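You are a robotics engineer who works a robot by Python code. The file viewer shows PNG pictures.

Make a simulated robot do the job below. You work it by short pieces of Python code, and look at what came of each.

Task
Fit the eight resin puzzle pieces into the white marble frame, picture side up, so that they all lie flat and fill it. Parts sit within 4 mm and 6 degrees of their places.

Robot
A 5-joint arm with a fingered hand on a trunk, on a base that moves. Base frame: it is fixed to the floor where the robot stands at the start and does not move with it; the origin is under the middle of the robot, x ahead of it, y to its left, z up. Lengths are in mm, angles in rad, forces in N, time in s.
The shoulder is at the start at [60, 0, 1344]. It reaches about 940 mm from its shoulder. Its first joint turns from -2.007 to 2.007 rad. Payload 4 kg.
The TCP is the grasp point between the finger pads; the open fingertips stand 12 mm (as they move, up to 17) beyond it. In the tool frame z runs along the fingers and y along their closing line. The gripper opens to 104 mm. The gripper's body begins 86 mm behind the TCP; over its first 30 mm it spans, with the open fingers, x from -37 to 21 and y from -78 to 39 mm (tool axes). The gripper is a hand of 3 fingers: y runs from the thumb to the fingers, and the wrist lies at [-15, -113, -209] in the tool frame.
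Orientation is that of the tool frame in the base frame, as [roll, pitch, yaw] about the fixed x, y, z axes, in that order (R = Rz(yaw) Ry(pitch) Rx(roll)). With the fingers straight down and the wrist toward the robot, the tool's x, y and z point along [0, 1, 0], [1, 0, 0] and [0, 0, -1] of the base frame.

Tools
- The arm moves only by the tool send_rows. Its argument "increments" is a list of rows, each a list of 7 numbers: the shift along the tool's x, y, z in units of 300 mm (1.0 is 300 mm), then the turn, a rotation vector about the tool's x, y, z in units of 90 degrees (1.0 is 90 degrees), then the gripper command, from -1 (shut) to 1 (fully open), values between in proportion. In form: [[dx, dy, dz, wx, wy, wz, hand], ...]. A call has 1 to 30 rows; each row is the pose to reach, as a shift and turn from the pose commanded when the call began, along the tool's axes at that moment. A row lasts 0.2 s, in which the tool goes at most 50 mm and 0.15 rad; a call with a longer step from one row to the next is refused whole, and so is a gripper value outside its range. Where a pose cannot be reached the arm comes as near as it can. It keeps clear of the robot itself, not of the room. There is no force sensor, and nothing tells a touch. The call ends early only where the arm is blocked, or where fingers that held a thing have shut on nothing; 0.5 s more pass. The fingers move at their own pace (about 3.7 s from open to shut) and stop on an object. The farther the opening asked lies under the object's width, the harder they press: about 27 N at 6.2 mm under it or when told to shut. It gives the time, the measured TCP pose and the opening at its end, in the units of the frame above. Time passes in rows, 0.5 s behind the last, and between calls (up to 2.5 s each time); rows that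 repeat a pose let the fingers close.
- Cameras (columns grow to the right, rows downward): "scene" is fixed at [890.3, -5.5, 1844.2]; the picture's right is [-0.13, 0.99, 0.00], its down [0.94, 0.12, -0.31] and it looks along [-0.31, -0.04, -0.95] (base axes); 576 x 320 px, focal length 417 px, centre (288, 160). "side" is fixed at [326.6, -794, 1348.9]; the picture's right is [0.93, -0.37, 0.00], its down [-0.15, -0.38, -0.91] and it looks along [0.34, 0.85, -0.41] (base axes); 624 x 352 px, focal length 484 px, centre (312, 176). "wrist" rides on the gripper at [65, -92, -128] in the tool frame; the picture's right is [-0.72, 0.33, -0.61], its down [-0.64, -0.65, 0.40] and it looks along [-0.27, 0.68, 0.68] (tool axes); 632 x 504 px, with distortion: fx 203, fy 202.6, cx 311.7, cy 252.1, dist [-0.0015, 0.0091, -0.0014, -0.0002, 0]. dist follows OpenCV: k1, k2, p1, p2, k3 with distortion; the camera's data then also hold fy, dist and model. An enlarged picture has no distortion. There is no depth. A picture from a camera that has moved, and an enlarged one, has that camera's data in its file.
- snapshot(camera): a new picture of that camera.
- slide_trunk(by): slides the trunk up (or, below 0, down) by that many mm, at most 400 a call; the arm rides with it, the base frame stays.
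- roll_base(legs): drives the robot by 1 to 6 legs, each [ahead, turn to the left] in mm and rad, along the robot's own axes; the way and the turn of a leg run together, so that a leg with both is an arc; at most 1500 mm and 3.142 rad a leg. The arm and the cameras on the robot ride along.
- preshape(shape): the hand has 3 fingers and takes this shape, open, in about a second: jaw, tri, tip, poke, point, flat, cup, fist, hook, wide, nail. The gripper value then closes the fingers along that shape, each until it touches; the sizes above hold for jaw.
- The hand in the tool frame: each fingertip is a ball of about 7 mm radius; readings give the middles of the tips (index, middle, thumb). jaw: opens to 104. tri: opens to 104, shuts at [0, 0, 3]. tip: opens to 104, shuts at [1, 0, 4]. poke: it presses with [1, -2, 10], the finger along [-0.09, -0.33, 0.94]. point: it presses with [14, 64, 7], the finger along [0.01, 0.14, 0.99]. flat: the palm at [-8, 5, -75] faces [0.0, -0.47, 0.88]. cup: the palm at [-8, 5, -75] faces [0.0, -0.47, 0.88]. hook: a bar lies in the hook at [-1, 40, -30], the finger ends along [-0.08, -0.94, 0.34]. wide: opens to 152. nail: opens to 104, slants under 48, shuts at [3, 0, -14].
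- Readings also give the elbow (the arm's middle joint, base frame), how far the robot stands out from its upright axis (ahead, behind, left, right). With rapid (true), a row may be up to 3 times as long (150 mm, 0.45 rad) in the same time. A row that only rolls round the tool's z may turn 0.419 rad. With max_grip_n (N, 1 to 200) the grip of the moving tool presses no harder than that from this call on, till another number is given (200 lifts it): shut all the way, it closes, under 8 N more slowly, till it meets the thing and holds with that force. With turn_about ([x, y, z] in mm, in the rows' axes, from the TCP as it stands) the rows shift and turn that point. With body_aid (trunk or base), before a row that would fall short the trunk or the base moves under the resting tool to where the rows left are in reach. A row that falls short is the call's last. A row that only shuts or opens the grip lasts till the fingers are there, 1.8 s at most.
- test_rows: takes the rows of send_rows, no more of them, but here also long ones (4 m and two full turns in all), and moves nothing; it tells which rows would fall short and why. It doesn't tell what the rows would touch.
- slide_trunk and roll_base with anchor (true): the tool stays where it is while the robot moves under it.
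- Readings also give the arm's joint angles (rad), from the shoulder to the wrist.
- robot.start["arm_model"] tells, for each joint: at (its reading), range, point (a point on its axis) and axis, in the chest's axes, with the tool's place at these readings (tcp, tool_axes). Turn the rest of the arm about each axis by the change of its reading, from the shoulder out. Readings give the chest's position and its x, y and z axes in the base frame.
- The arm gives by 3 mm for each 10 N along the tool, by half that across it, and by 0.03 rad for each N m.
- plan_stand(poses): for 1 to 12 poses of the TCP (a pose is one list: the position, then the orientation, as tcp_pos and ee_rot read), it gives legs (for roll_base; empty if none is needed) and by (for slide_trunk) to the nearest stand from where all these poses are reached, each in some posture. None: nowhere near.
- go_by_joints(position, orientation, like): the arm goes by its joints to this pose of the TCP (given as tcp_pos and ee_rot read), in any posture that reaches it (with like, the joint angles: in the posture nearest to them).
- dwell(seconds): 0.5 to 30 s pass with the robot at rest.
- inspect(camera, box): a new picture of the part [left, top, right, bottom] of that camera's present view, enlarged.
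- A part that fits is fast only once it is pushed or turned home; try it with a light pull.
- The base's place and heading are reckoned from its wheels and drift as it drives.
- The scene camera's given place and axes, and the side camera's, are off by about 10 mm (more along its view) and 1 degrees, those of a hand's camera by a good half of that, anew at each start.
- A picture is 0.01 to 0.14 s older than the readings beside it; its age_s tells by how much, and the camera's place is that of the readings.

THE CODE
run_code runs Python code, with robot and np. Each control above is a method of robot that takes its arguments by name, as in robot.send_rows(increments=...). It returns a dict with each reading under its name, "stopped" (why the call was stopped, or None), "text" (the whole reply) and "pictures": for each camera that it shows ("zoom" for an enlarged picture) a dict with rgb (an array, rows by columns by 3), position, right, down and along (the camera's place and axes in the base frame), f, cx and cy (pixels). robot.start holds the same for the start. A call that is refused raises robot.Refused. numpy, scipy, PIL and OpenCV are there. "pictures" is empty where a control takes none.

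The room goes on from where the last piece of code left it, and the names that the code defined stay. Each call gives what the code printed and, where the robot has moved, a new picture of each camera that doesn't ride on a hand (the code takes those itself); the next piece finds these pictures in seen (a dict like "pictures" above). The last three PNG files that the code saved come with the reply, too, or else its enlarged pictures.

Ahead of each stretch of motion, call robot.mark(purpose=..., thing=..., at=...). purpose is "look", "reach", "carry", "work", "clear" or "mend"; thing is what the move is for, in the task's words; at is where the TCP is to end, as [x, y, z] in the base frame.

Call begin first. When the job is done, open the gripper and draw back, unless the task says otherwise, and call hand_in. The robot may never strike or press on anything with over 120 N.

Request:
begin()

```text
The code runs in /workdir/runs/start0.
t: 0.0
tcp_pos: [400.0, -198.4, 1022.5]
ee_rot: [2.643, -0.04, 0.987]
gripper_width: 103.6
shape: jaw
fingertips: [[6.2, 58.5, 3.9], [-11.3, 59.3, 3.9], [-0.7, -59.6, 2.7]]
joint angles: [0.569, 1.026, 0.0, 2.552, 0.0, -1.581, 0.042]
elbow: [322.9, -164.5, 1489.3]
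trunk travel left (down, up): [-857.0, 133.0]
robot x, y, heading: [-1.9, 1.5, 0.003]
stands out: [459.0, 286.0, 326.0, 326.0]
chest position: [0.6, -0.1, 1343.2]
chest axes: [[1.0, 0.0, 0.0], [0.0, 1.0, 0.0], [0.0, 0.0, 1.0]]
at 0 s; pictures: scene, side
```

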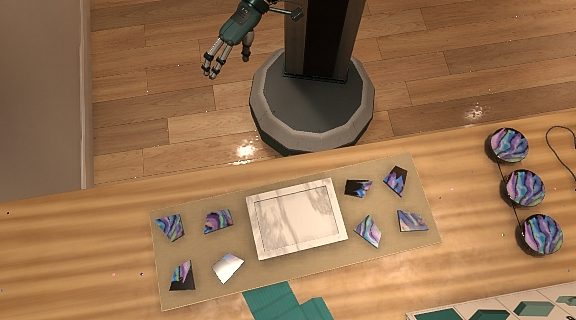

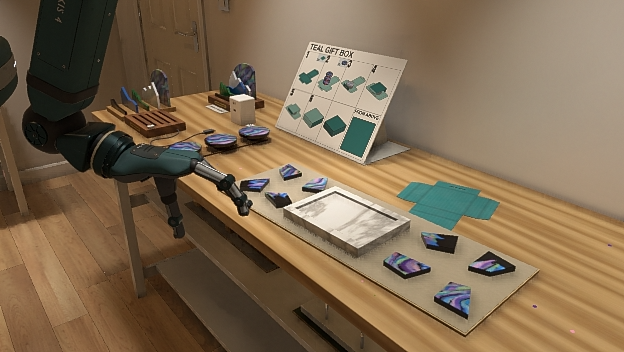

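```python
import json, pickle
from PIL import Image
print({k:v for k,v in robot.start.items() if k not in('pictures',)})
for k,p in robot.start['pictures'].items():
    print(k,{a:b for a,b in p.items() if a!='rgb'})
r=robot.inspect(camera='scene',box=[140,140,450,315])
z=r['pictures']['zoom']; print({a:b for a,b in z.items() if a!='rgb'}, z['rgb'].shape)
Image.fromarray(z['rgb']).save('a.png')
r=robot.inspect(camera='side',box=[220,150,550,340])
z=r['pictures']['zoom']; print({a:b for a,b in z.items() if a!='rgb'}, z['rgb'].shape)
Image.fromarray(z['rgb']).save('b.png')
r=robot.snapshot(camera='wrist')
z=r['pictures']['wrist']; print({a:b for a,b in z.items() if a!='rgb'}, z['rgb'].shape)
Image.fromarray(z['rgb']).save('c.png')
```

```text
{'stopped': None, 'text': 't: 0.0\ntcp_pos: [400.0, -198.4, 1022.5]\nee_rot: [2.643, -0.04, 0.987]\ngripper_width: 103.6\nshape: jaw\nfingertips: [[6.2, 58.5, 3.9], [-11.3, 59.3, 3.9], [-0.7, -59.6, 2.7]]\njoint angles: [0.569, 1.026, 0.0, 2.552, 0.0, -1.581, 0.042]\nelbow: [322.9, -164.5, 1489.3]\ntrunk travel left (down, up): [-857.0, 133.0]\nrobot x, y, heading: [-1.9, 1.5, 0.003]\nstands out: [459.0, 286.0, 326.0, 326.0]\nchest position: [0.6, -0.1, 1343.2]\nchest axes: [[1.0, 0.0, 0.0], [0.0, 1.0, 0.0], [0.0, 0.0, 1.0]]', 't': 0.0, 'tcp_pos': [400.0, -198.4, 1022.5], 'ee_rot': [2.643, -0.04, 0.987], 'gripper_width': 103.6, 'shape': 'jaw', 'fingertips': [[6.2, 58.5, 3.9], [-11.3, 59.3, 3.9], [-0.7, -59.6, 2.7]], 'joint angles': [0.569, 1.026, 0.0, 2.552, 0.0, -1.581, 0.042], 'elbow': [322.9, -164.5, 1489.3], 'trunk travel left (down, up)': [-857.0, 133.0], 'robot x, y, heading': [-1.9, 1.5, 0.003], 'stands out': [459.0, 286.0, 326.0, 326.0], 'chest position': [0.6, -0.1, 1343.2], 'chest axes': [[1.0, 0.0, 0.0], [0.0, 1.0, 0.0], [0.0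, 0.0, 1.0]], 'arm_model': {'at': [0.56933, 1.02608, 0.0, 2.55132, 0.0, -1.58057, 0.04206], 'range': [[-1.95477, 1.95477], [-0.31416, 2.70526], [0.0, 0.0], [0.03491, 2.56563], [0.0, 0.0], [-2.00713, 2.00713], [-3.00197, 3.00197]], 'point': [[60.0, 0.0, -99.9], [60.0, 0.0, 0.1], [133.3, -46.9, 52.8], [320.8, -166.9, 144.0], [309.0, -159.3, 25.3], [223.2, -104.5, -193.3], [276.9, -138.8, -222.2]], 'axis': [[0.0, 0.0, -1.0], [0.539, 0.8423, 0.0], [0.0, 0.0, 0.0], [0.539, 0.8423, 0.0], [0.0, 0.0, 0.0], [0.539, 0.8423, 0.0], [0.7671, -0.4909, -0.4131]], 'slides': [False, False, False, False, False, False, False], 'tcp': [400.7, -198.3, -322.1], 'tool_axes': [[0.5531, 0.8322, 0.0383], [0.7212, -0.5013, 0.4781], [0.417, -0.2368, -0.8775]]}}
scene {'position': array([ 890.3,   -5.5, 1844.2]), 'right': array([-0.1301,  0.9915,  0.    ]), 'down': array([ 0.9426,  0.1236, -0.3101]), 'along': array([-0.3075, -0.0403, -0.9507]), 'f': 417.2, 'cx': 288.0, 'cy': 160.0, 'age_s': 0.022}
wrist {'position': array([ 315.8,  -67.3, 1094.2]), 'right': array([-0.4192, -0.6169,  0.6661]), 'down': array([-0.6563, -0.301 , -0.6918]), 'along': array([ 0.6273, -0.7272, -0.2787]), 'f': 203.0, 'cx': 311.7, 'cy': 252.1, 'fy': 202.6, 'dist': array([-0.0015,  0.0091, -0.0014, -0.0002,  0.    ]), 'model': 'radial', 'age_s': 0.021}
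side {'position': array([ 326.6, -794. , 1348.9]), 'right': array([ 0.9272, -0.3746,  0.    ]), 'down': array([-0.1539, -0.3809, -0.9117]), 'along': array([ 0.3416,  0.8453, -0.4108]), 'f': 483.6, 'cx': 312.0, 'cy': 176.0, 'age_s': 0.031}
{'position': array([ 890.3,   -5.5, 1844.2]), 'right': array([-0.1301,  0.9915,  0.    ]), 'down': array([ 0.9426,  0.1236, -0.3101]), 'along': array([-0.3075, -0.0403, -0.9507]), 'f': 762.8, 'cx': 275.2, 'cy': 36.6, 'age_s': 0.022} (320, 576, 3)
{'position': array([ 326.6, -794. , 1348.9]), 'right': array([ 0.9272, -0.3746,  0.    ]), 'down': array([-0.1539, -0.3809, -0.9117]), 'along': array([ 0.3416,  0.8453, -0.4108]), 'f': 895.9, 'cx': 176.8, 'cy': 48.2, 'age_s': 0.031} (352, 624, 3)
{'position': array([ 315.8,  -67.3, 1094.2]), 'right': array([-0.4192, -0.6169,  0.6661]), 'down': array([-0.6563, -0.301 , -0.6918]), 'along': array([ 0.6273, -0.7272, -0.2787]), 'f': 203.0, 'cx': 311.7, 'cy': 252.1, 'fy': 202.6, 'dist': array([-0.0015,  0.0091, -0.0014, -0.0002,  0.    ]), 'model': 'radial', 'age_s': 0.021} (504, 632, 3)
at 0 s; pictures: a.png, b.png, c.png
```

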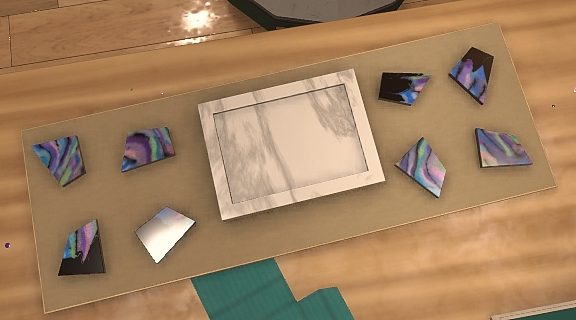

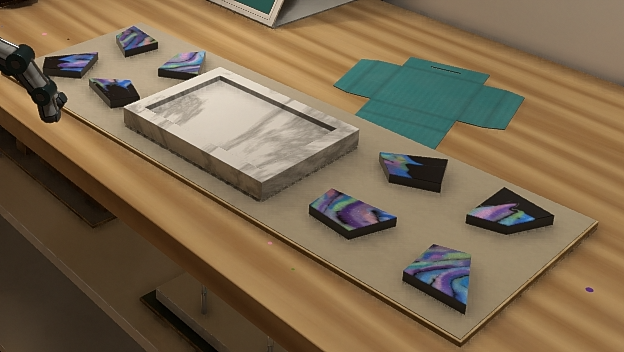

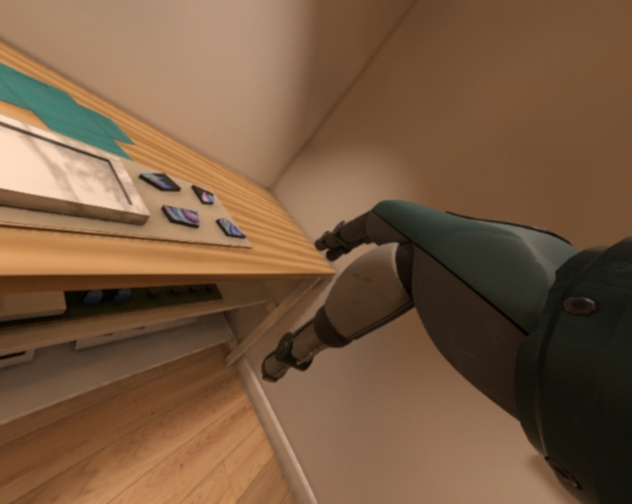

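```python
import cv2
def mosaic(cam, box, S=6):
    base=robot.start['pictures'][cam]
    H,W=base['rgb'].shape[:2]
    bw,bh=W/S,H/S
    l,t,r_,b=box
    F=base['f']*S; CX=(base['cx']-l)*S; CY=(base['cy']-t)*S
    OW,OH=int((r_-l)*S),int((b-t)*S)
    acc=np.zeros((OH,OW,3),np.float32); wt=np.zeros((OH,OW),np.float32)
    nx=max(1,int(np.ceil((r_-l-bw)/(bw*0.85)))+1); ny=max(1,int(np.ceil((b-t-bh)/(bh*0.85)))+1)
    for x in np.linspace(l,max(l,r_-bw),nx):
        for y in np.linspace(t,max(t,b-bh),ny):
            x0=int(round(x)); y0=int(round(y))
            z=robot.inspect(camera=cam,box=[x0,y0,int(x0+bw),int(y0+bh)])['pictures']['zoom']
            s=F/z['f']
            M=np.array([[s,0,CX-s*z['cx']+0.5*s-0.5],[0,s,CY-s*z['cy']+0.5*s-0.5]])
            w=np.zeros((H,W),np.float32); w[2:-2,2:-2]=1
            ww=cv2.warpAffine(w,M,(OW,OH))
            acc+=cv2.warpAffine(z['rgb'].astype(np.float32),M,(OW,OH),flags=cv2.INTER_CUBIC)*ww[...,None]; wt+=ww
    img=np.clip(acc/np.maximum(wt,1e-3)[...,None],0,255).astype(np.uint8)
    d={k:base[k] for k in('position','right','down','along')}
    d.update(rgb=img,f=F,cx=CX,cy=CY)
    return d
z=robot.inspect(camera='scene',box=[150,200,246,253])['pictures']['zoom']; print({a:b for a,b in z.items() if a!='rgb'})
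ms=mosaic('scene',[140,145,450,315])
md=mosaic('side',[225,150,550,340])
Image.fromarray(ms['rgb']).save('a.png');Image.fromarray(md['rgb']).save('b.png')
print(ms['cx'],ms['cy'],md['cx'],md['cy'])
```

```text
{'position': array([ 890.3,   -5.5, 1844.2]), 'right': array([-0.1301,  0.9915,  0.    ]), 'down': array([ 0.9426,  0.1236, -0.3101]), 'along': array([-0.3075, -0.0403, -0.9507]), 'f': 2502.9, 'cx': 828.0, 'cy': -239.0, 'age_s': 0.022}
888.0 90.0 522.0 156.0
at 0 s; pictures: a.png, b.png
```

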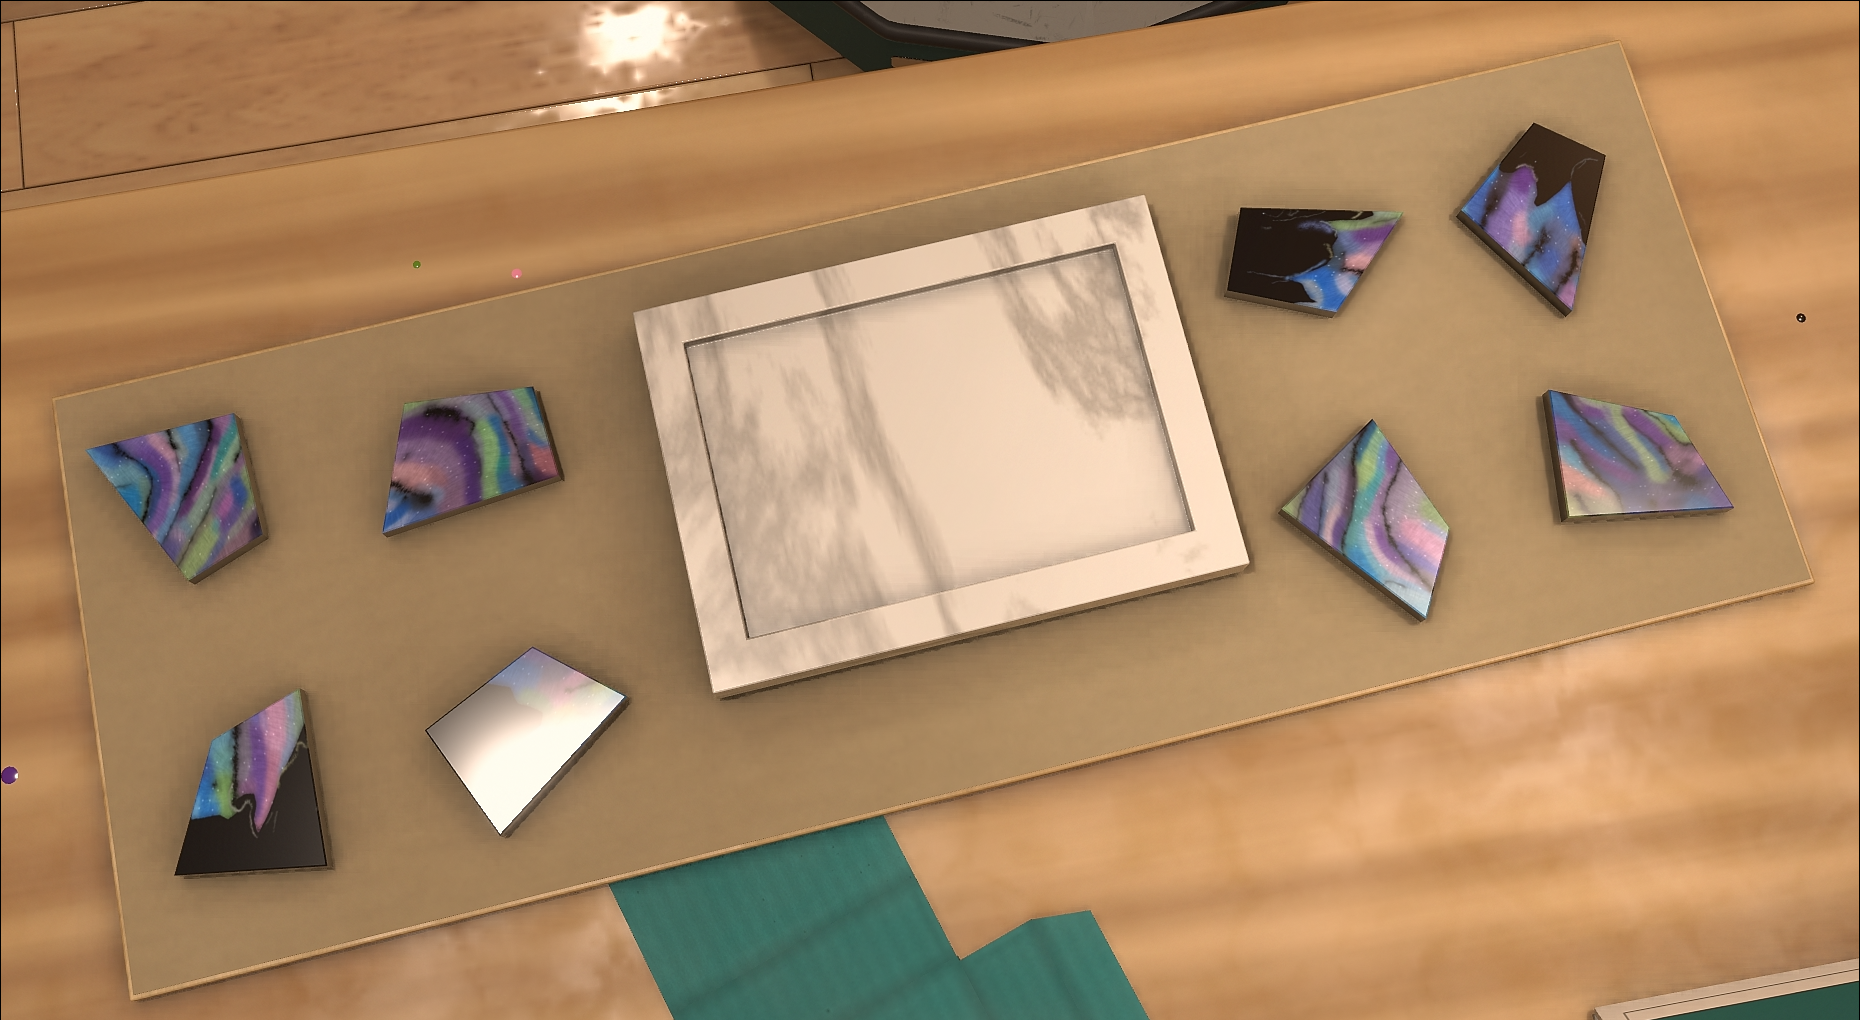

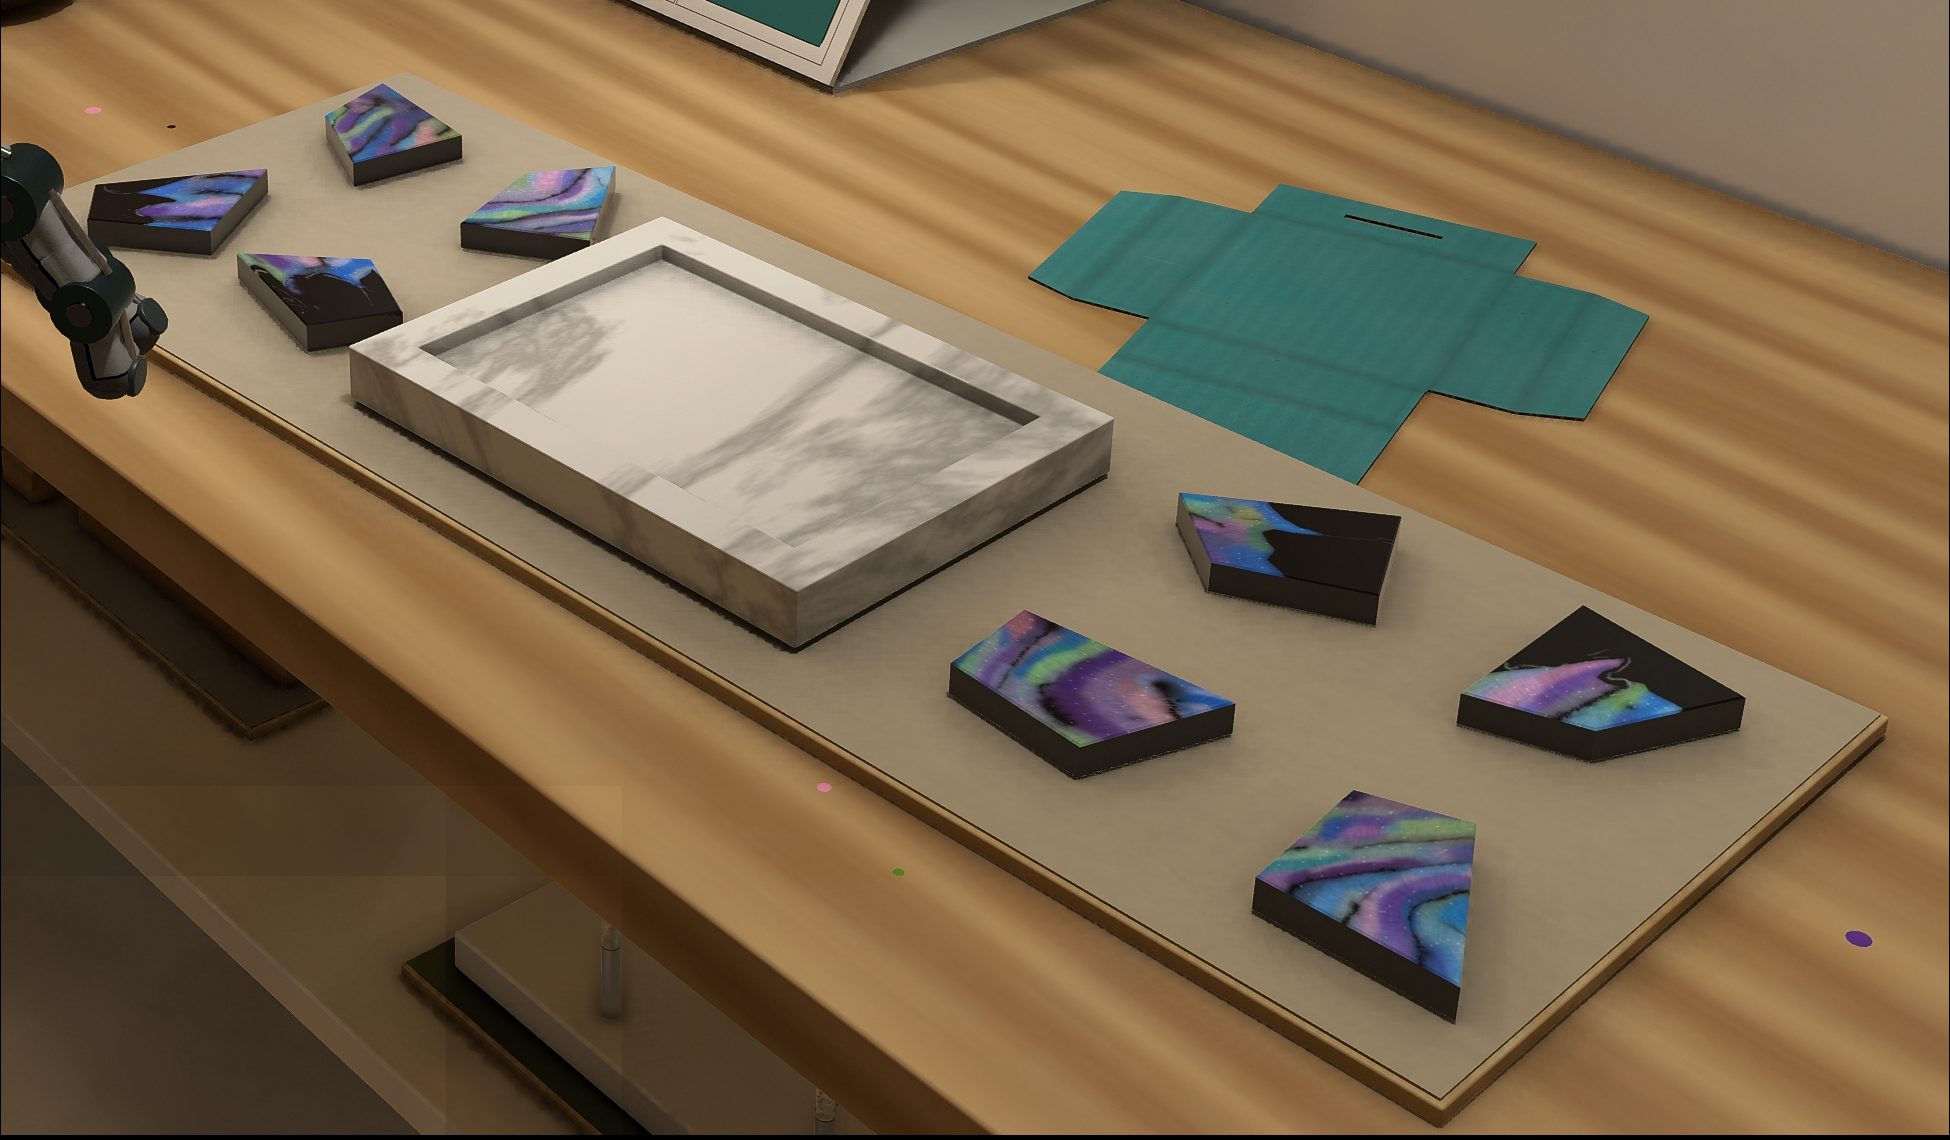

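```python
from scipy.spatial.transform import Rotation as Rot
from scipy.optimize import least_squares
np.set_printoptions(precision=2,suppress=True,linewidth=160)
PS={'A':[(87,450),(235,413),(263,535),(190,580)],'B':[(404,403),(533,386),(559,477),(383,532)],
'C':[(301,688),(326,865),(175,875),(211,741)],'D':[(533,647),(626,696),(501,834),(426,730)],
'E':[(1241,208),(1403,212),(1336,312),(1226,290)],'F':[(1534,123),(1606,155),(1572,310),(1459,209)],
'G':[(1372,419),(1450,530),(1426,616),(1283,509)],'H':[(1549,390),(1676,415),(1733,507),(1567,516)],
'O':[(634,312),(1145,195),(1249,563),(714,693)],'I':[(683,342),(1115,243),(1194,530),(747,639)]}
PD={'A':[(1460,988),(1255,878),(1353,790),(1476,823)],'B':[(1080,747),(951,663),(1025,610),(1235,704)],
'C':[(1460,694),(1583,605),(1745,697),(1596,731)],'D':[(1211,562),(1179,492),(1401,516),(1379,595)],
'E':[(308,324),(237,253),(373,259),(402,312)],'F':[(88,221),(95,185),(267,169),(211,231)],
'G':[(461,222),(526,170),(615,166),(591,241)],'H':[(353,163),(326,116),(385,83),(462,136)],
'O':[(797,591),(350,346),(663,217),(1114,420)],'I':[(797,548),(420,347),(663,245),(1041,417)]}
def camR(c):
    M=np.array([c['right'],c['down'],c['along']],float).T
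    u,_,vt=np.linalg.svd(M); return u@vt
def ray(c,uv):
    uv=np.asarray(uv,float)
    d=np.stack([(uv[...,0]+.5-c['cx'])/c['f'],(uv[...,1]+.5-c['cy'])/c['f'],np.ones(uv.shape[:-1])],-1)
    return d@camR(c).T
def proj(c,P):
    q=(np.asarray(P,float)-c['position'])@camR(c)
    return np.stack([q[...,0]/q[...,2]*c['f']+c['cx']-.5,q[...,1]/q[...,2]*c['f']+c['cy']-.5],-1)
def onz(c,uv,z):
    d=ray(c,uv); t=(z-c['position'][2])/d[...,2]; return c['position']+d*t[...,None]
def tri(obs):
    A=np.zeros((3,3));b=np.zeros(3)
    for c,uv in obs:
        d=ray(c,uv);d/=np.linalg.norm(d);M=np.eye(3)-np.outer(d,d);A+=M;b+=M@c['position']
    P=np.linalg.solve(A,b)
    e=[np.linalg.norm(np.cross(P-c['position'],ray(c,uv)/np.linalg.norm(ray(c,uv)))) for c,uv in obs]
    return P,np.array(e)
for k in PS:
    for a,b in zip(PS[k],PD[k]): print(k,*tri([(ms,a),(md,b)]))
w1=robot.inspect(camera='wrist',box=[120,150,260,262])['pictures']['zoom']; print({a:b for a,b in w1.items() if a!='rgb'})
w2=robot.inspect(camera='wrist',box=[0,105,170,240])['pictures']['zoom']; print({a:b for a,b in w2.items() if a!='rgb'})
Image.fromarray(np.hstack([w2['rgb'],w1['rgb']])).save('a.png')
h1=mosaic('scene',[180,0,310,95]); h2=mosaic('side',[80,125,270,250])
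Image.fromarray(h1['rgb']).save('b.png');Image.fromarray(h2['rgb']).save('c.png')
```

```text
A [ 762.34 -343.33  856.91] [1.49 1.49]
A [ 740.03 -287.91  857.27] [1.15 1.15]
A [ 786.38 -266.88  858.38] [1.57 1.57]
A [ 807.56 -291.74  858.69] [2.08 2.08]
B [ 727.45 -221.62  858.42] [1.03 1.03]
B [ 714.12 -171.82  858.83] [1.04 1.04]
B [ 748.84 -155.5   859.  ] [1.32 1.32]
B [ 779.35 -220.51  858.79] [1.77 1.77]
C [ 842.41 -240.71  858.82] [2.3 2.3]
C [ 905.27 -218.26  860.45] [2.75 2.75]
C [ 916.2  -274.01  859.92] [2.87 2.87]
C [ 866.16 -270.67  859.23] [2.21 2.21]
D [ 815.54 -154.59  859.9 ] [2.03 2.03]
D [ 829.23 -116.    860.83] [2.15 2.15]
D [ 885.98 -155.08  860.83] [2.99 2.99]
D [ 851.8  -190.    860.15] [2.47 2.47]
E [604.41 101.74 860.93] [0.58 0.58]
E [597.52 167.2  861.04] [0.55 0.55]
E [643.23 142.95 861.34] [1.18 1.18]
E [639.35  98.67 860.57] [0.75 0.75]
F [552.35 218.31 860.04] [0.61 0.61]
F [562.71 247.96 861.05] [0.7 0.7]
F [630.4  236.64 861.55] [1.44 1.44]
F [593.58 189.56 861.16] [0.81 0.81]
G [685.08 160.02 861.91] [1.56 1.56]
G [725.32 192.79 863.47] [1.89 1.89]
G [760.21 185.27 862.67] [2.81 2.81]
G [725.53 127.75 861.01] [2.24 2.24]
H [664.35 228.93 861.72] [1.61 1.61]
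H [668.67 278.76 862.08] [2.41 2.41]
H [702.76 301.56 863.01] [2.8 2.8]
H [714.26 237.77 862.07] [2.51 2.51]
O [ 681.42 -135.19  869.94] [0.91 0.91]
O [607.02  61.75 871.12] [0.61 0.61]
O [749.81 114.88 872.54] [2.23 2.23]
O [824.75 -82.15 870.95] [2.5 2.5]
I [ 691.5  -114.16  870.68] [1.44 1.44]
I [628.94  51.57 871.5 ] [1.03 1.03]
I [739.87  92.83 872.41] [2.11 2.11]
I [802.98 -72.4  871.57] [2.09 2.09]
{'position': array([ 315.8,  -67.3, 1094.2]), 'right': array([-0.42, -0.62,  0.67]), 'down': array([-0.66, -0.3 , -0.69]), 'along': array([ 0.63, -0.73, -0.28]), 'f': 913.0, 'cx': 860.3, 'cy': 458.7, 'age_s': 0.021}
{'position': array([ 315.8,  -67.3, 1094.2]), 'right': array([-0.42, -0.62,  0.67]), 'down': array([-0.66, -0.3 , -0.69]), 'along': array([ 0.63, -0.73, -0.28]), 'f': 760.6, 'cx': 1139.6, 'cy': 545.7, 'age_s': 0.021}
at 0 s; pictures: a.png, b.png, c.png
```

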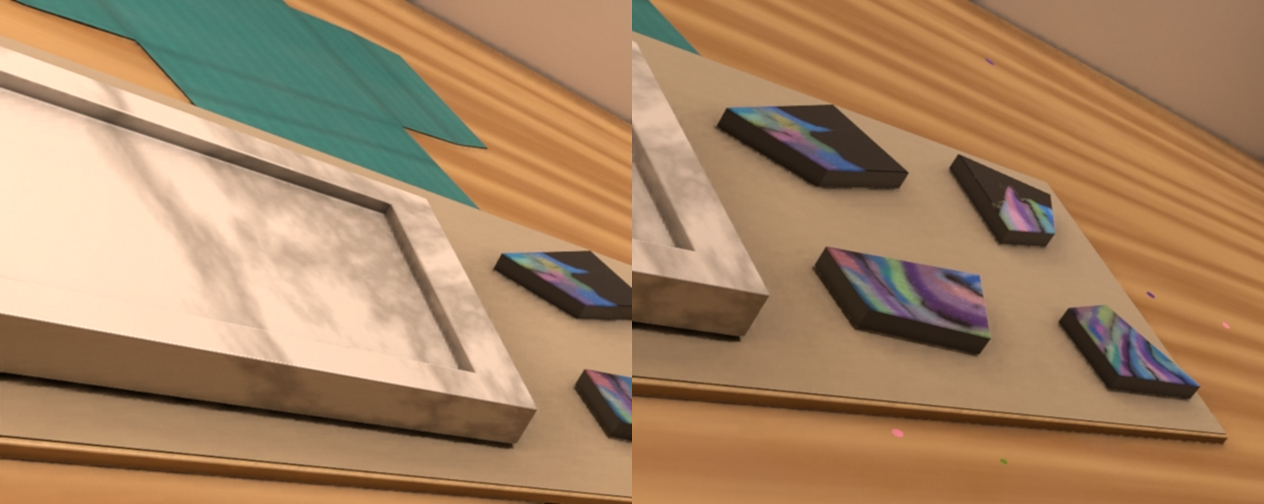

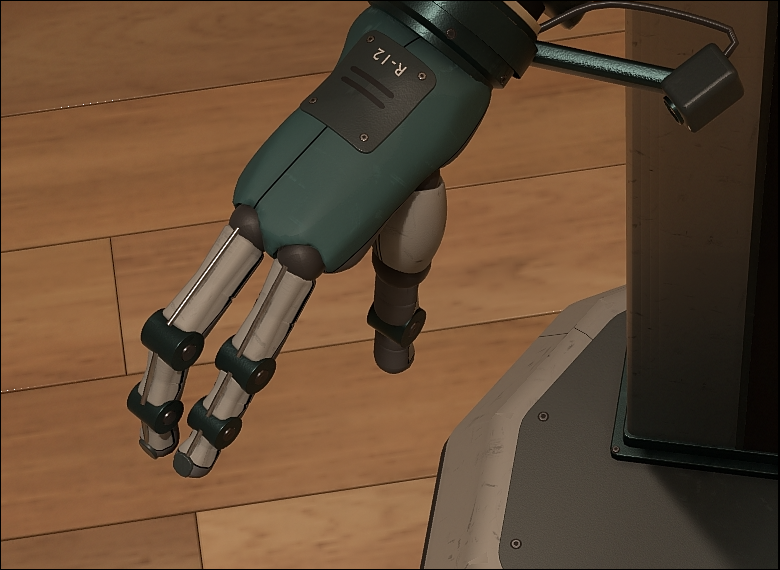

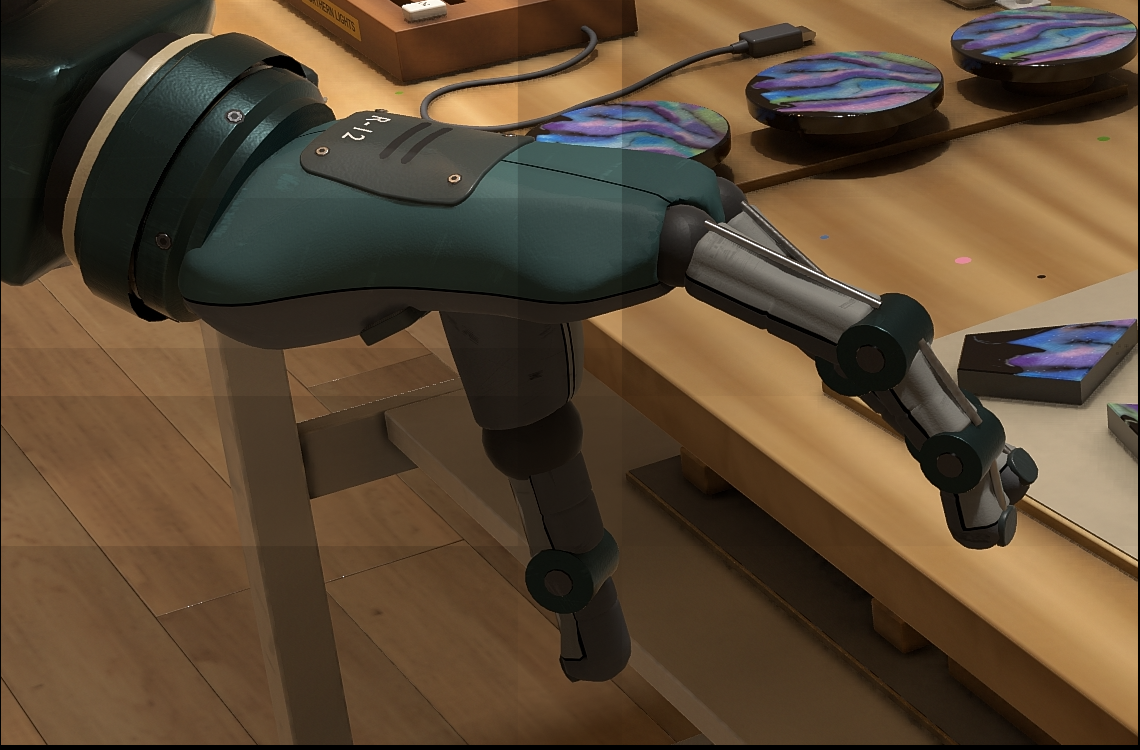

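```python
np.set_printoptions(precision=3,suppress=True,linewidth=160)
PW1={'A':[(1199,386),(1117,375),(1068,308),(1107,305)],'B':[(989,337),(866,313),(826,247),(979,274)],
'C':[(1007,230),(959,155),(1052,194),(1054,234)],'D':[(828,170),(725,108),(833,105),(908,172)],'O':[(768,295),None,None,None],'I':[(694,250),None,None,None]}
PW2={'O':[(535,409),None,None,(428,199)],'I':[(475,372),None,None,(390,204)]}
# bottom corners in side view
PDb={('A',0):(1455,1022),('A',1):(1252,912),('B',0):(1078,778),('B',1):(949,694),('B',3):(1232,735),('C',0):(1457,725),('C',3):(1592,762),('C',2):(1740,728),
('D',0):(1209,591),('D',3):(1376,625),('E',0):(309,350),('F',3):(212,254),('G',0):(461,246),('H',0):(354,186),('H',3):(462,158)}
def pose(r): return np.array(r['tcp_pos'],float),Rot.from_euler('xyz',r['ee_rot']).as_matrix()
p0,R0=pose(robot.start)
tips0=p0+np.array(robot.start['fingertips'])@R0.T
print(tips0); print(proj(h1,tips0)); print(proj(h2,tips0))
def adj(c,d):
    R=Rot.from_rotvec(d[3:]).as_matrix()@camR(c)
    o=dict(c); o.update(position=c['position']+d[:3],right=R[:,0],down=R[:,1],along=R[:,2]); return o
keys=list(PS)
X0=np.array([[tri([(ms,a),(md,b)])[0][:2] for a,b in zip(PS[k],PD[k])] for k in keys])
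tipS=[(194,457),(160,438),(394,353)]; tipD=[(1003,478),(977,514),(596,648)]
def res(v):
    ds,dd,dw=v[:6],v[6:12],v[12:18]; zp,zf,zm,zfl=v[18:22]; X=v[22:].reshape(-1,4,2)
    cs,cd=adj(ms,ds),adj(md,dd); cw1,cw2=adj(w1,dw),adj(w2,dw); o=[]
    for i,k in enumerate(keys):
        P=np.c_[X[i],np.full(4,zf if k in'OI' else zp)]
        o+=[(proj(cs,P)-PS[k]).ravel(),(proj(cd,P)-PD[k]).ravel()]
        for j in range(4):
            if k in PW1 and PW1[k][j]: o.append(proj(cw1,P[j])+[632,0]-PW1[k][j])
            if k in PW2 and PW2[k][j]: o.append(proj(cw2,P[j])-PW2[k][j])
            if (k,j) in PDb: o.append(proj(cd,[*X[i,j],zm])-PDb[k,j])
    o.append(proj(cd,[*X[9,2],zfl])-(663,260))
    o+=[(proj(adj(h1,ds),tips0)-tipS).ravel()/5,(proj(adj(h2,dd),tips0)-tipD).ravel()/6]
    o+=[ds[:3]/8,ds[3:]/0.012,dd[:3]/8,dd[3:]/.012,dw[:3]/4,dw[3:]/.007]
    return np.concatenate(o)
s=least_squares(res,np.r_[np.zeros(18),860,871,850,865,X0.ravel()],x_scale='jac',loss='soft_l1')
v=s.x; print(v[:6],v[6:12],v[12:18],v[18:22],np.std(s.fun)); print(s.fun[-30:])
X=v[22:].reshape(-1,4,2)
def area(P): return .5*np.sum(P[:,0]*np.roll(P[:,1],-1)-P[:,1]*np.roll(P[:,0],-1))
for i,k in enumerate(keys):
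    e=np.roll(X[i],-1,0)-X[i]; L=np.linalg.norm(e,axis=1); a=np.degrees(np.arctan2(e[:,1],e[:,0]))
    print(k,X[i].mean(0),'L',L.round(1),'ang',(180-(np.roll(a,1)-a)%360).round(1),'dir',a.round(1),round(area(X[i])))
print(sum(area(X[i]) for i in range(8)))
```

```text
[[ 447.298 -223.397 1047.277]
 [ 438.238 -238.387 1046.96 ]
 [ 357.698 -169.813  991.625]]
[[208.11  412.111]
 [172.105 385.906]
 [408.495 301.224]]
[[935.02  480.625]
 [910.935 518.911]
 [523.13  657.895]]
[ 8.117  6.947  3.146 -0.003  0.025 -0.001] [-3.146  3.017 -0.9    0.002  0.011  0.014] [-0.098 -3.841  0.485 -0.002  0.011 -0.001] [858.588 869.577 847.959 863.109] 0.7153176466471106
[ 0.123  0.72  -0.163 -0.617  0.02  -0.01   0.024 -0.551  0.448 -0.16  -0.488  0.776  1.015  0.868  0.393 -0.21   2.082 -0.057 -0.393  0.377 -0.112  0.144
  0.883  1.167 -0.024 -0.96   0.121 -0.263  1.544 -0.208]
A [ 755.185 -293.918] L [59.6 51.2 32.7 69.1] ang [ 63.   93.  105.7  98.3] dir [ 112.1   25.1  -49.2 -130.9] -2642
B [ 723.382 -188.503] L [51.7 38.3 71.9 51.9] ang [103.9 100.   90.2  65.9] dir [ 105.4   25.4  -64.5 -178.5] -2679
C [ 863.715 -245.942] L [67.2 56.9 50.2 37.9] ang [ 71.4  80.8  75.5 132.3] dir [ 20.4 -78.8 176.7 129. ] -2591
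D [ 826.741 -148.802] L [41.9 69.1 49.  50.7] ang [114.7  74.4  80.7  90.1] dir [  70.9  -34.7 -133.9  136.2] -2636
E [600.375 134.476] L [66.6 52.3 45.2 35.3] ang [101.9  55.7 113.2  89.2] dir [ 96.3 -28.  -94.7 174.4] -2236
F [563.234 231.24 ] L [32.1 69.3 60.2 50.5] ang [106.   99.   61.7  93.2] dir [  71.5   -9.5 -127.8  145.4] -2616
G [703.743 174.138] L [52.4 36.  68.2 52.6] ang [ 78.6 128.   71.9  81.5] dir [  39.6  -12.5 -120.5  141. ] -2516
H [666.552 270.63 ] L [50.8 41.5 66.1 51.1] ang [ 75.1 129.   66.   89.8] dir [  85.3   34.4  -79.6 -169.8] -2505
O [696.201  -4.831] L [212.9 153.3 212.8 153.5] ang [90.  90.  90.1 89.9] dir [ 110.8   20.7  -69.2 -159.2] -32646
I [696.474  -4.982] L [179.  119.  178.2 119.1] ang [89.9 89.7 90.3 90.1] dir [ 110.9   20.7  -69.  -158.9] -21255
-20420.609726536553
at 0 s; pictures: none, as the robot has not moved
```

```python
from scipy.ndimage import map_coordinates, gaussian_filter
dS,dD,dW=v[:6].copy(),v[6:12].copy(),v[12:18].copy(); ZP,ZF,ZM,ZFL=v[18:22]
cs,cd=adj(ms,dS),adj(md,dD)
def rect(c,ctr,z,half,s=6,ang=0):
    # image up = +x(rot ang), left=+y
    hw,hh=half if np.ndim(half) else (half,half)
    u,w=np.meshgrid((np.arange(int(2*hw*s))+.5)/s-hw,(np.arange(int(2*hh*s))+.5)/s-hh)
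    ex=np.array([np.cos(ang),np.sin(ang)]);ey=np.array([-np.sin(ang),np.cos(ang)])
    P=np.asarray(ctr)[:2]-w[...,None]*ex-u[...,None]*ey
    uv=proj(c,np.dstack([P,np.full(u.shape,z)])).astype(np.float32)
    f=lambda Q:np.stack([(-(np.asarray(Q)[...,:2]-ctr[:2])@ey+hw)*s-.5,(-(np.asarray(Q)[...,:2]-ctr[:2])@ex+hh)*s-.5],-1)
    return cv2.remap(c['rgb'],uv[...,0],uv[...,1],cv2.INTER_CUBIC),f
def poly(im,uv,col=(0,255,0),closed=True):
    cv2.polylines(im,[np.round(np.asarray(uv)*16).astype(np.int32)],closed,col,1,cv2.LINE_AA,4)
def dots(im,uv,col=(0,255,0),r=2):
    for q in np.reshape(uv,(-1,2)): cv2.circle(im,tuple(int(a) for a in np.round(q*16)),int(r*16),col,1,cv2.LINE_AA,4)
rows=[]
for c in (cs,cd):
    t=[]
    for i in range(8):
        im,f=rect(c,X[i].mean(0),ZP,48,5); dots(im,f(X[i])); t.append(im)
    rows.append(np.vstack([np.hstack(t[:4]),np.hstack(t[4:])]))
Image.fromarray(rows[0]).save('a.png');Image.fromarray(rows[1]).save('b.png')
import itertools
def rigid(P,Q):
    a=P-P.mean(0);b=Q-Q.mean(0); th=np.arctan2(np.sum(a[:,0]*b[:,1]-a[:,1]*b[:,0]),np.sum(a*b)); return th
def R2(t): return np.array([[np.cos(t),-np.sin(t)],[np.sin(t),np.cos(t)]])
Ls={k:np.linalg.norm(np.roll(X[i],-1,0)-X[i],axis=1) for i,k in enumerate(keys)}
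# clockwise verts; rot r => edges left,top,right,bottom
out=[]
def rowopts(names,outer):
    o=[]
    for p in itertools.permutations(names):
        for rs in itertools.product(range(4),repeat=4):
            E=[np.roll(Ls[k],-r) for k,r in zip(p,rs)]
            c=sum((E[j][2]-E[j+1][0])**2 for j in range(3))+.3*(sum(e[outer] for e in E)-175)**2
            if c<40:o.append((c,p,rs,E))
    return o
for c1,p1,r1,E1 in rowopts('CDEF',3):
    for c2,p2,r2,E2 in rowopts('ABGH',1):
        out.append((c1+c2+sum((a[1]-b[3])**2 for a,b in zip(E1,E2)),p1,r1,p2,r2))
out.sort(); print(out[:4])
```

```text
[(np.float64(7.291806207390866), ('D', 'F', 'C', 'E'), (3, 1, 2, 0), ('H', 'A', 'G', 'B'), (2, 1, 2, 0)), (np.float64(13.982081640920319), ('D', 'F', 'C', 'E'), (3, 1, 2, 0), ('H', 'A', 'B', 'G'), (2, 1, 2, 0)), (np.float64(27.63503510541306), ('D', 'F', 'C', 'E'), (3, 1, 2, 0), ('B', 'A', 'G', 'H'), (2, 1, 2, 0)), (np.float64(27.803398741042155), ('C', 'F', 'D', 'E'), (2, 1, 3, 0), ('G', 'A', 'H', 'B'), (2, 1, 2, 0))]
at 0 s; pictures: a.png, b.png
```

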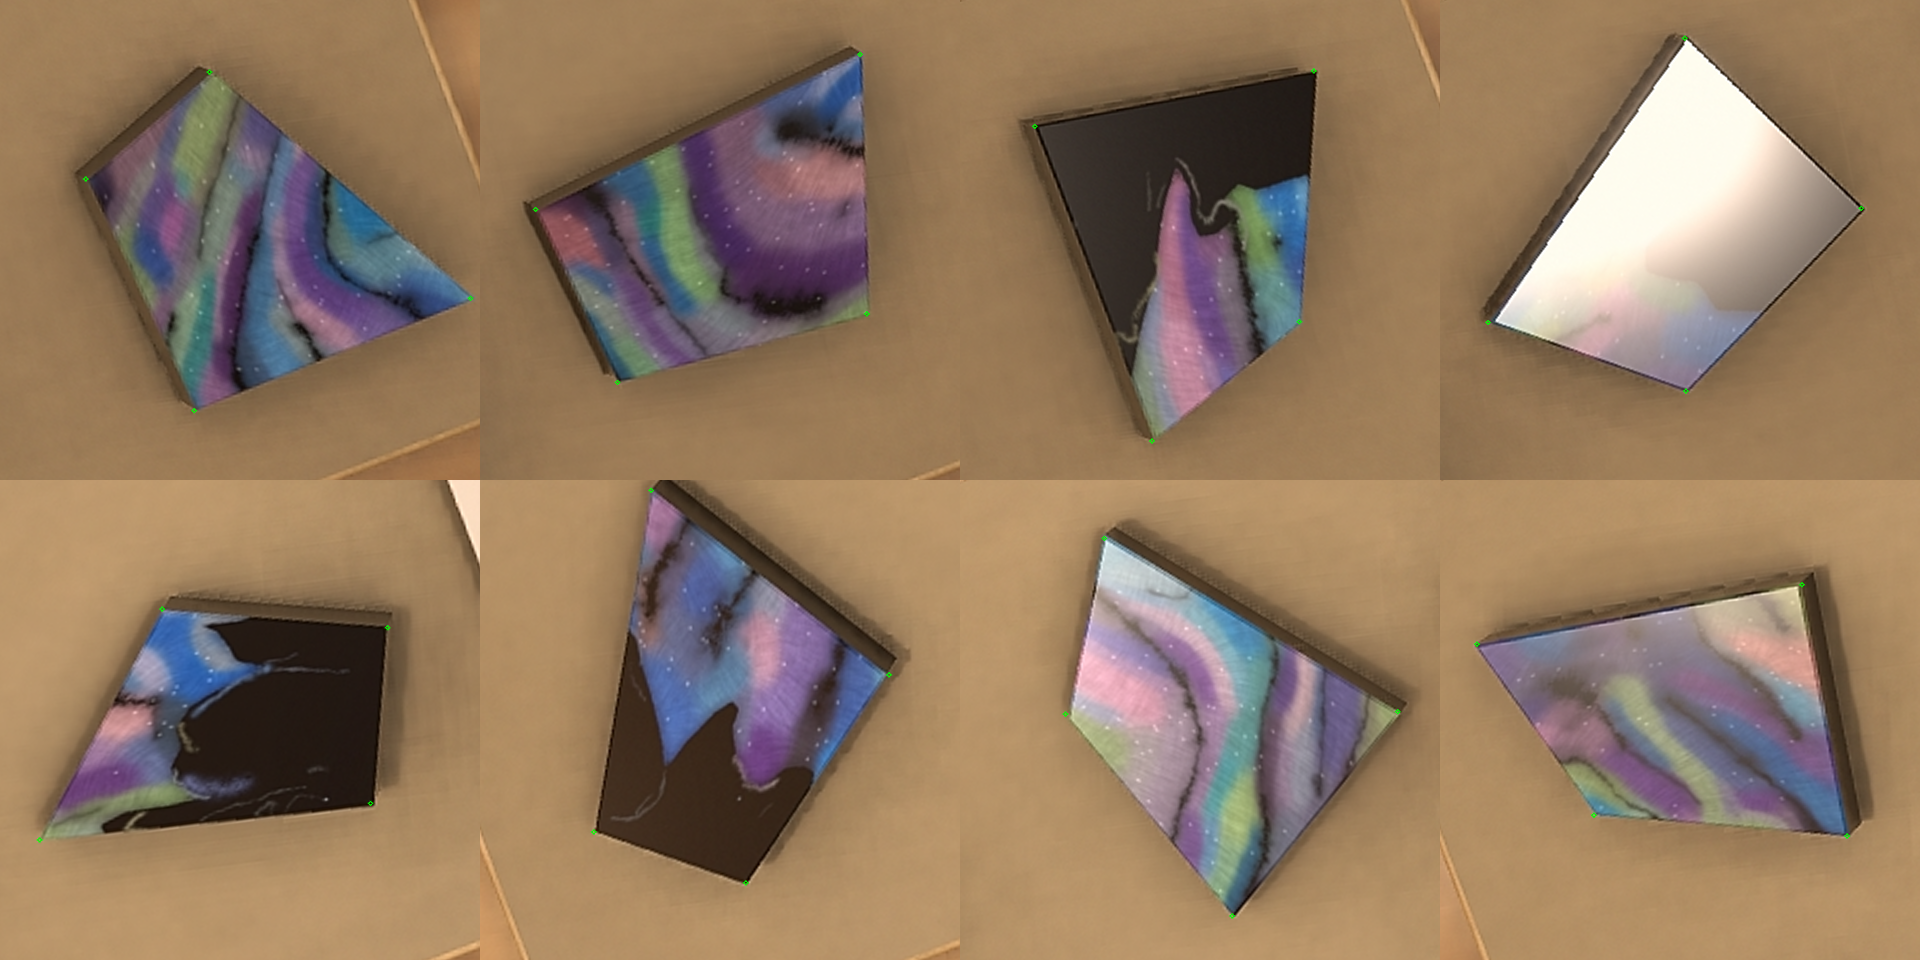

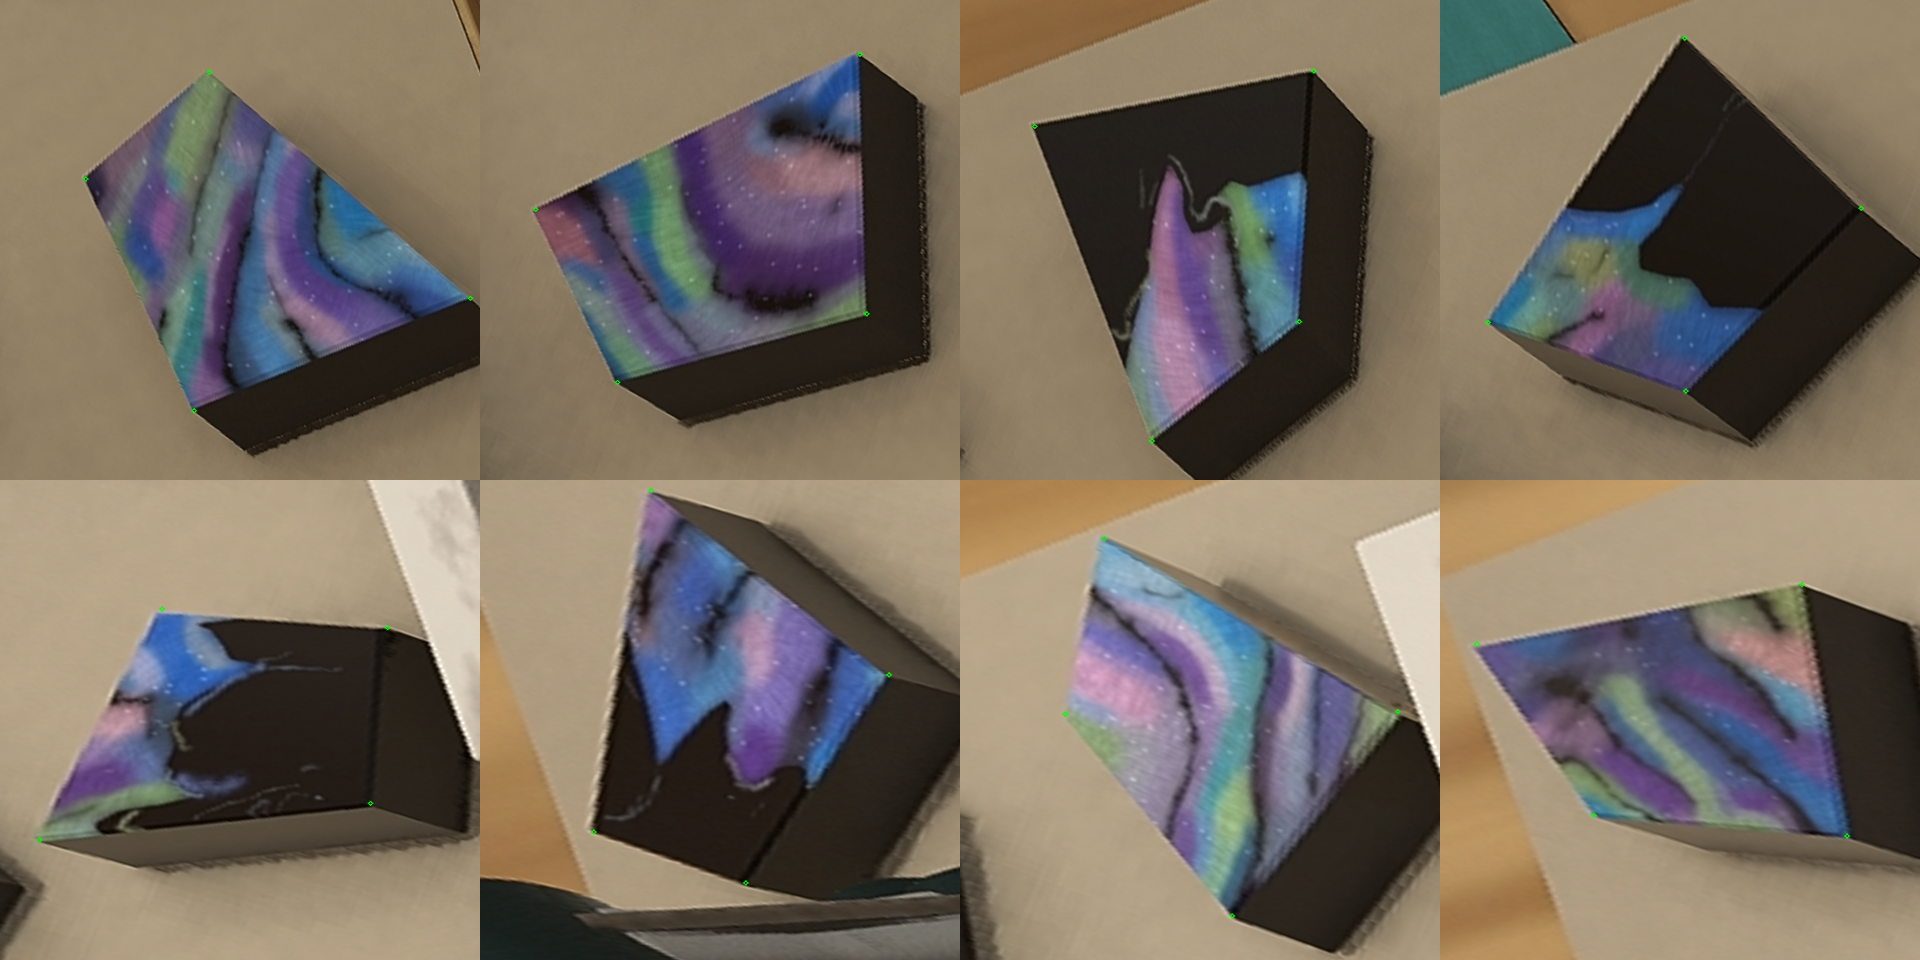

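```python
def edge_meas(c,P,Q,n=14,rng=3.0,t0=.1,t1=.9,sig=0.8,minc=6):
    if '_g' not in c or c['_g'][0] is not c['rgb']: c['_g']=(c['rgb'],gaussian_filter(c['rgb'].astype(np.float32),(sig,sig,0)))
    g=c['_g'][1]; a,b=proj(c,P),proj(c,Q); L=np.linalg.norm(b-a); t=(b-a)/L; nn=np.array([-t[1],t[0]])
    ss=np.arange(-rng-.5,rng+.51,.25); out=[]
    hw=min(3,max(1,L*(t1-t0)/n/2))
    for u in np.linspace(t0,t1,n):
        m=proj(c,np.asarray(P)*(1-u)+np.asarray(Q)*u)
        if not(rng+4<m[0]<g.shape[1]-rng-4 and rng+4<m[1]<g.shape[0]-rng-4): continue
        pts=m+ss[:,None,None]*nn+np.linspace(-hw,hw,5)[None,:,None]*t
        pr=np.stack([map_coordinates(g[...,ch],[pts[...,1],pts[...,0]],order=1).mean(1) for ch in range(3)],-1)
        d=np.linalg.norm(pr[4:]-pr[:-4],axis=1); s2=ss[2:-2]; j=d.argmax()
        if j<2 or j>len(d)-3 or d[j]<minc: continue
        lo,hi=max(0,j-4),min(len(d),j+5); w=np.maximum(d[lo:hi]-.7*d[j],0)
        out.append(m+nn*(w@s2[lo:hi])/w.sum())
    return np.array(out).reshape(-1,2)
def line_res(c,P,Q,pts):
    a,b=proj(c,np.array([P,Q])); t=(b-a)/np.linalg.norm(b-a); return (pts-a)@np.array([-t[1],t[0]])
def facing(c,P,Q):  # clockwise polygon: outward normal is left of the edge
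    e=Q[:2]-P[:2]; return np.array([-e[1],e[0]])@(c['position'][:2]-P[:2])>0
def unpack(v): return v[:6],v[6:12],v[12:18],dict(zip(['top','dec','f','m','fl'],v[18:23])),v[23:].reshape(-1,4,2)
v2=np.r_[dS,dD,dW,ZP+.6,ZP-.3,ZF,ZM,ZFL,X.ravel()]
for it in range(2):
    a,b,w,Z,XX=unpack(v2); cams={'s':adj(ms,a),'d':adj(md,b),'w1':adj(w1,w),'w2':adj(w2,w)}; M=[]
    for cn,c in cams.items():
        for i,k in enumerate(keys):
            if cn[0]=='w' and k in 'EFGH': continue
            for j in range(4):
                P,Q=XX[i,j],XX[i,(j+1)%4]; fc=facing(c,P,Q)
                if k=='O': lv=['f']
                elif k=='I': lv=['f','fl'] if (not fc and cn!='s') else (['f'] if not fc else [])
                else: lv=(['dec','m'] if cn!='s' else ['dec']) if fc else ['top']
                if k=='I' and cn=='s' and fc: lv=['f']
                for l in lv:
                    pts=edge_meas(c,[*P,Z[l]],[*Q,Z[l]],n=30 if k in 'OI' else 14,rng=2.5,minc=10)
                    if len(pts)>3: M.append((cn,i,j,l,pts))
    def res2(v):
        a,b,w,Z,XX=unpack(v); cams={'s':adj(ms,a),'d':adj(md,b),'w1':adj(w1,w),'w2':adj(w2,w)}
        o=[line_res(cams[cn],[*XX[i,j],Z[l]],[*XX[i,(j+1)%4],Z[l]],pts)*(.4 if l=='m' else 1) for cn,i,j,l,pts in M]
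        o+=[(XX-X).ravel()*.3,(proj(adj(h1,a),tips0)-tipS).ravel()/5,(proj(adj(h2,b),tips0)-tipD).ravel()/6,a[:3]/8,a[3:]/0.012,b[:3]/8,b[3:]/.012,w[:3]/4,w[3:]/.007]
        return np.concatenate(o)
    s=least_squares(res2,v2,x_scale='jac',loss='soft_l1',f_scale=.5,max_nfev=15); v2=s.x
    print(len(M),np.std(s.fun),np.median(abs(s.fun)),v2[:23])
dS,dD,dW,Z,X2=unpack(v2); cs,cd=adj(ms,dS),adj(md,dD)
for i,k in enumerate(keys):
    e=np.roll(X2[i],-1,0)-X2[i]; L=np.linalg.norm(e,axis=1); a=np.degrees(np.arctan2(e[:,1],e[:,0]))
    print(k,X2[i].mean(0),'L',L.round(1),'ang',(180-(np.roll(a,1)-a)%360).round(1),'dir',a.round(1),round(area(X2[i])))
```

```text
131 0.413935274084016 0.20496646330292334 [  8.065   7.027   2.859  -0.002   0.025  -0.     -3.19    2.815  -0.956   0.002   0.01    0.014   0.277  -3.53    0.33   -0.002   0.011  -0.002 859.021
 858.597 869.782 847.536 863.344]
132 0.44313907383854934 0.18311568931683575 [  3.57    1.63    4.899   0.003   0.02   -0.001  -2.741   2.747  -1.644   0.003   0.01    0.014   1.66   -1.896  -0.449  -0.003   0.009  -0.006 859.806
 859.362 870.571 848.138 864.156]
A [ 755.143 -294.063] L [59.4 50.5 32.9 68.8] ang [ 62.9  93.4 105.7  98. ] dir [ 111.9   25.3  -49.  -131. ] -2617
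B [ 723.275 -188.524] L [51.2 37.7 71.8 52. ] ang [103.3 101.2  89.6  65.8] dir [ 105.    26.2  -64.1 -178.3] -2650
C [ 863.553 -245.959] L [67.  57.  50.2 37.2] ang [ 72.2  80.   75.6 132.2] dir [ 20.9 -79.2 176.4 128.7] -2571
D [ 826.724 -149.239] L [41.1 68.3 48.5 50. ] ang [114.5  74.8  80.3  90.4] dir [  70.7  -34.5 -134.2  136.2] -2567
E [600.137 134.524] L [66.8 51.6 45.  35.6] ang [100.1  56.2 113.8  89.9] dir [ 95.8 -28.  -94.1 175.7] -2234
F [563.229 231.594] L [32.3 68.9 59.3 50.2] ang [104.4  99.5  61.5  94.6] dir [  71.    -9.5 -128.   146.6] -2583
G [703.619 174.093] L [51.4 36.8 68.  51.7] ang [ 79.  128.4  70.5  82.2] dir [  39.9  -11.6 -121.2  141. ] -2482
H [666.472 271.218] L [50.  40.7 65.7 50.5] ang [ 74.2 131.4  64.6  89.8] dir [  84.9   36.3  -79.1 -169.3] -2424
O [696.069  -4.911] L [213.3 153.7 213.3 153.6] ang [90. 90. 90. 90.] dir [ 110.9   20.9  -69.2 -159.1] -32767
I [696.079  -4.848] L [179.2 119.8 178.9 119.8] ang [89.8 90.  90.  90.2] dir [ 110.9   20.9  -69.1 -159. ] -21453
at 0 s; pictures: none, as the robot has not moved
```

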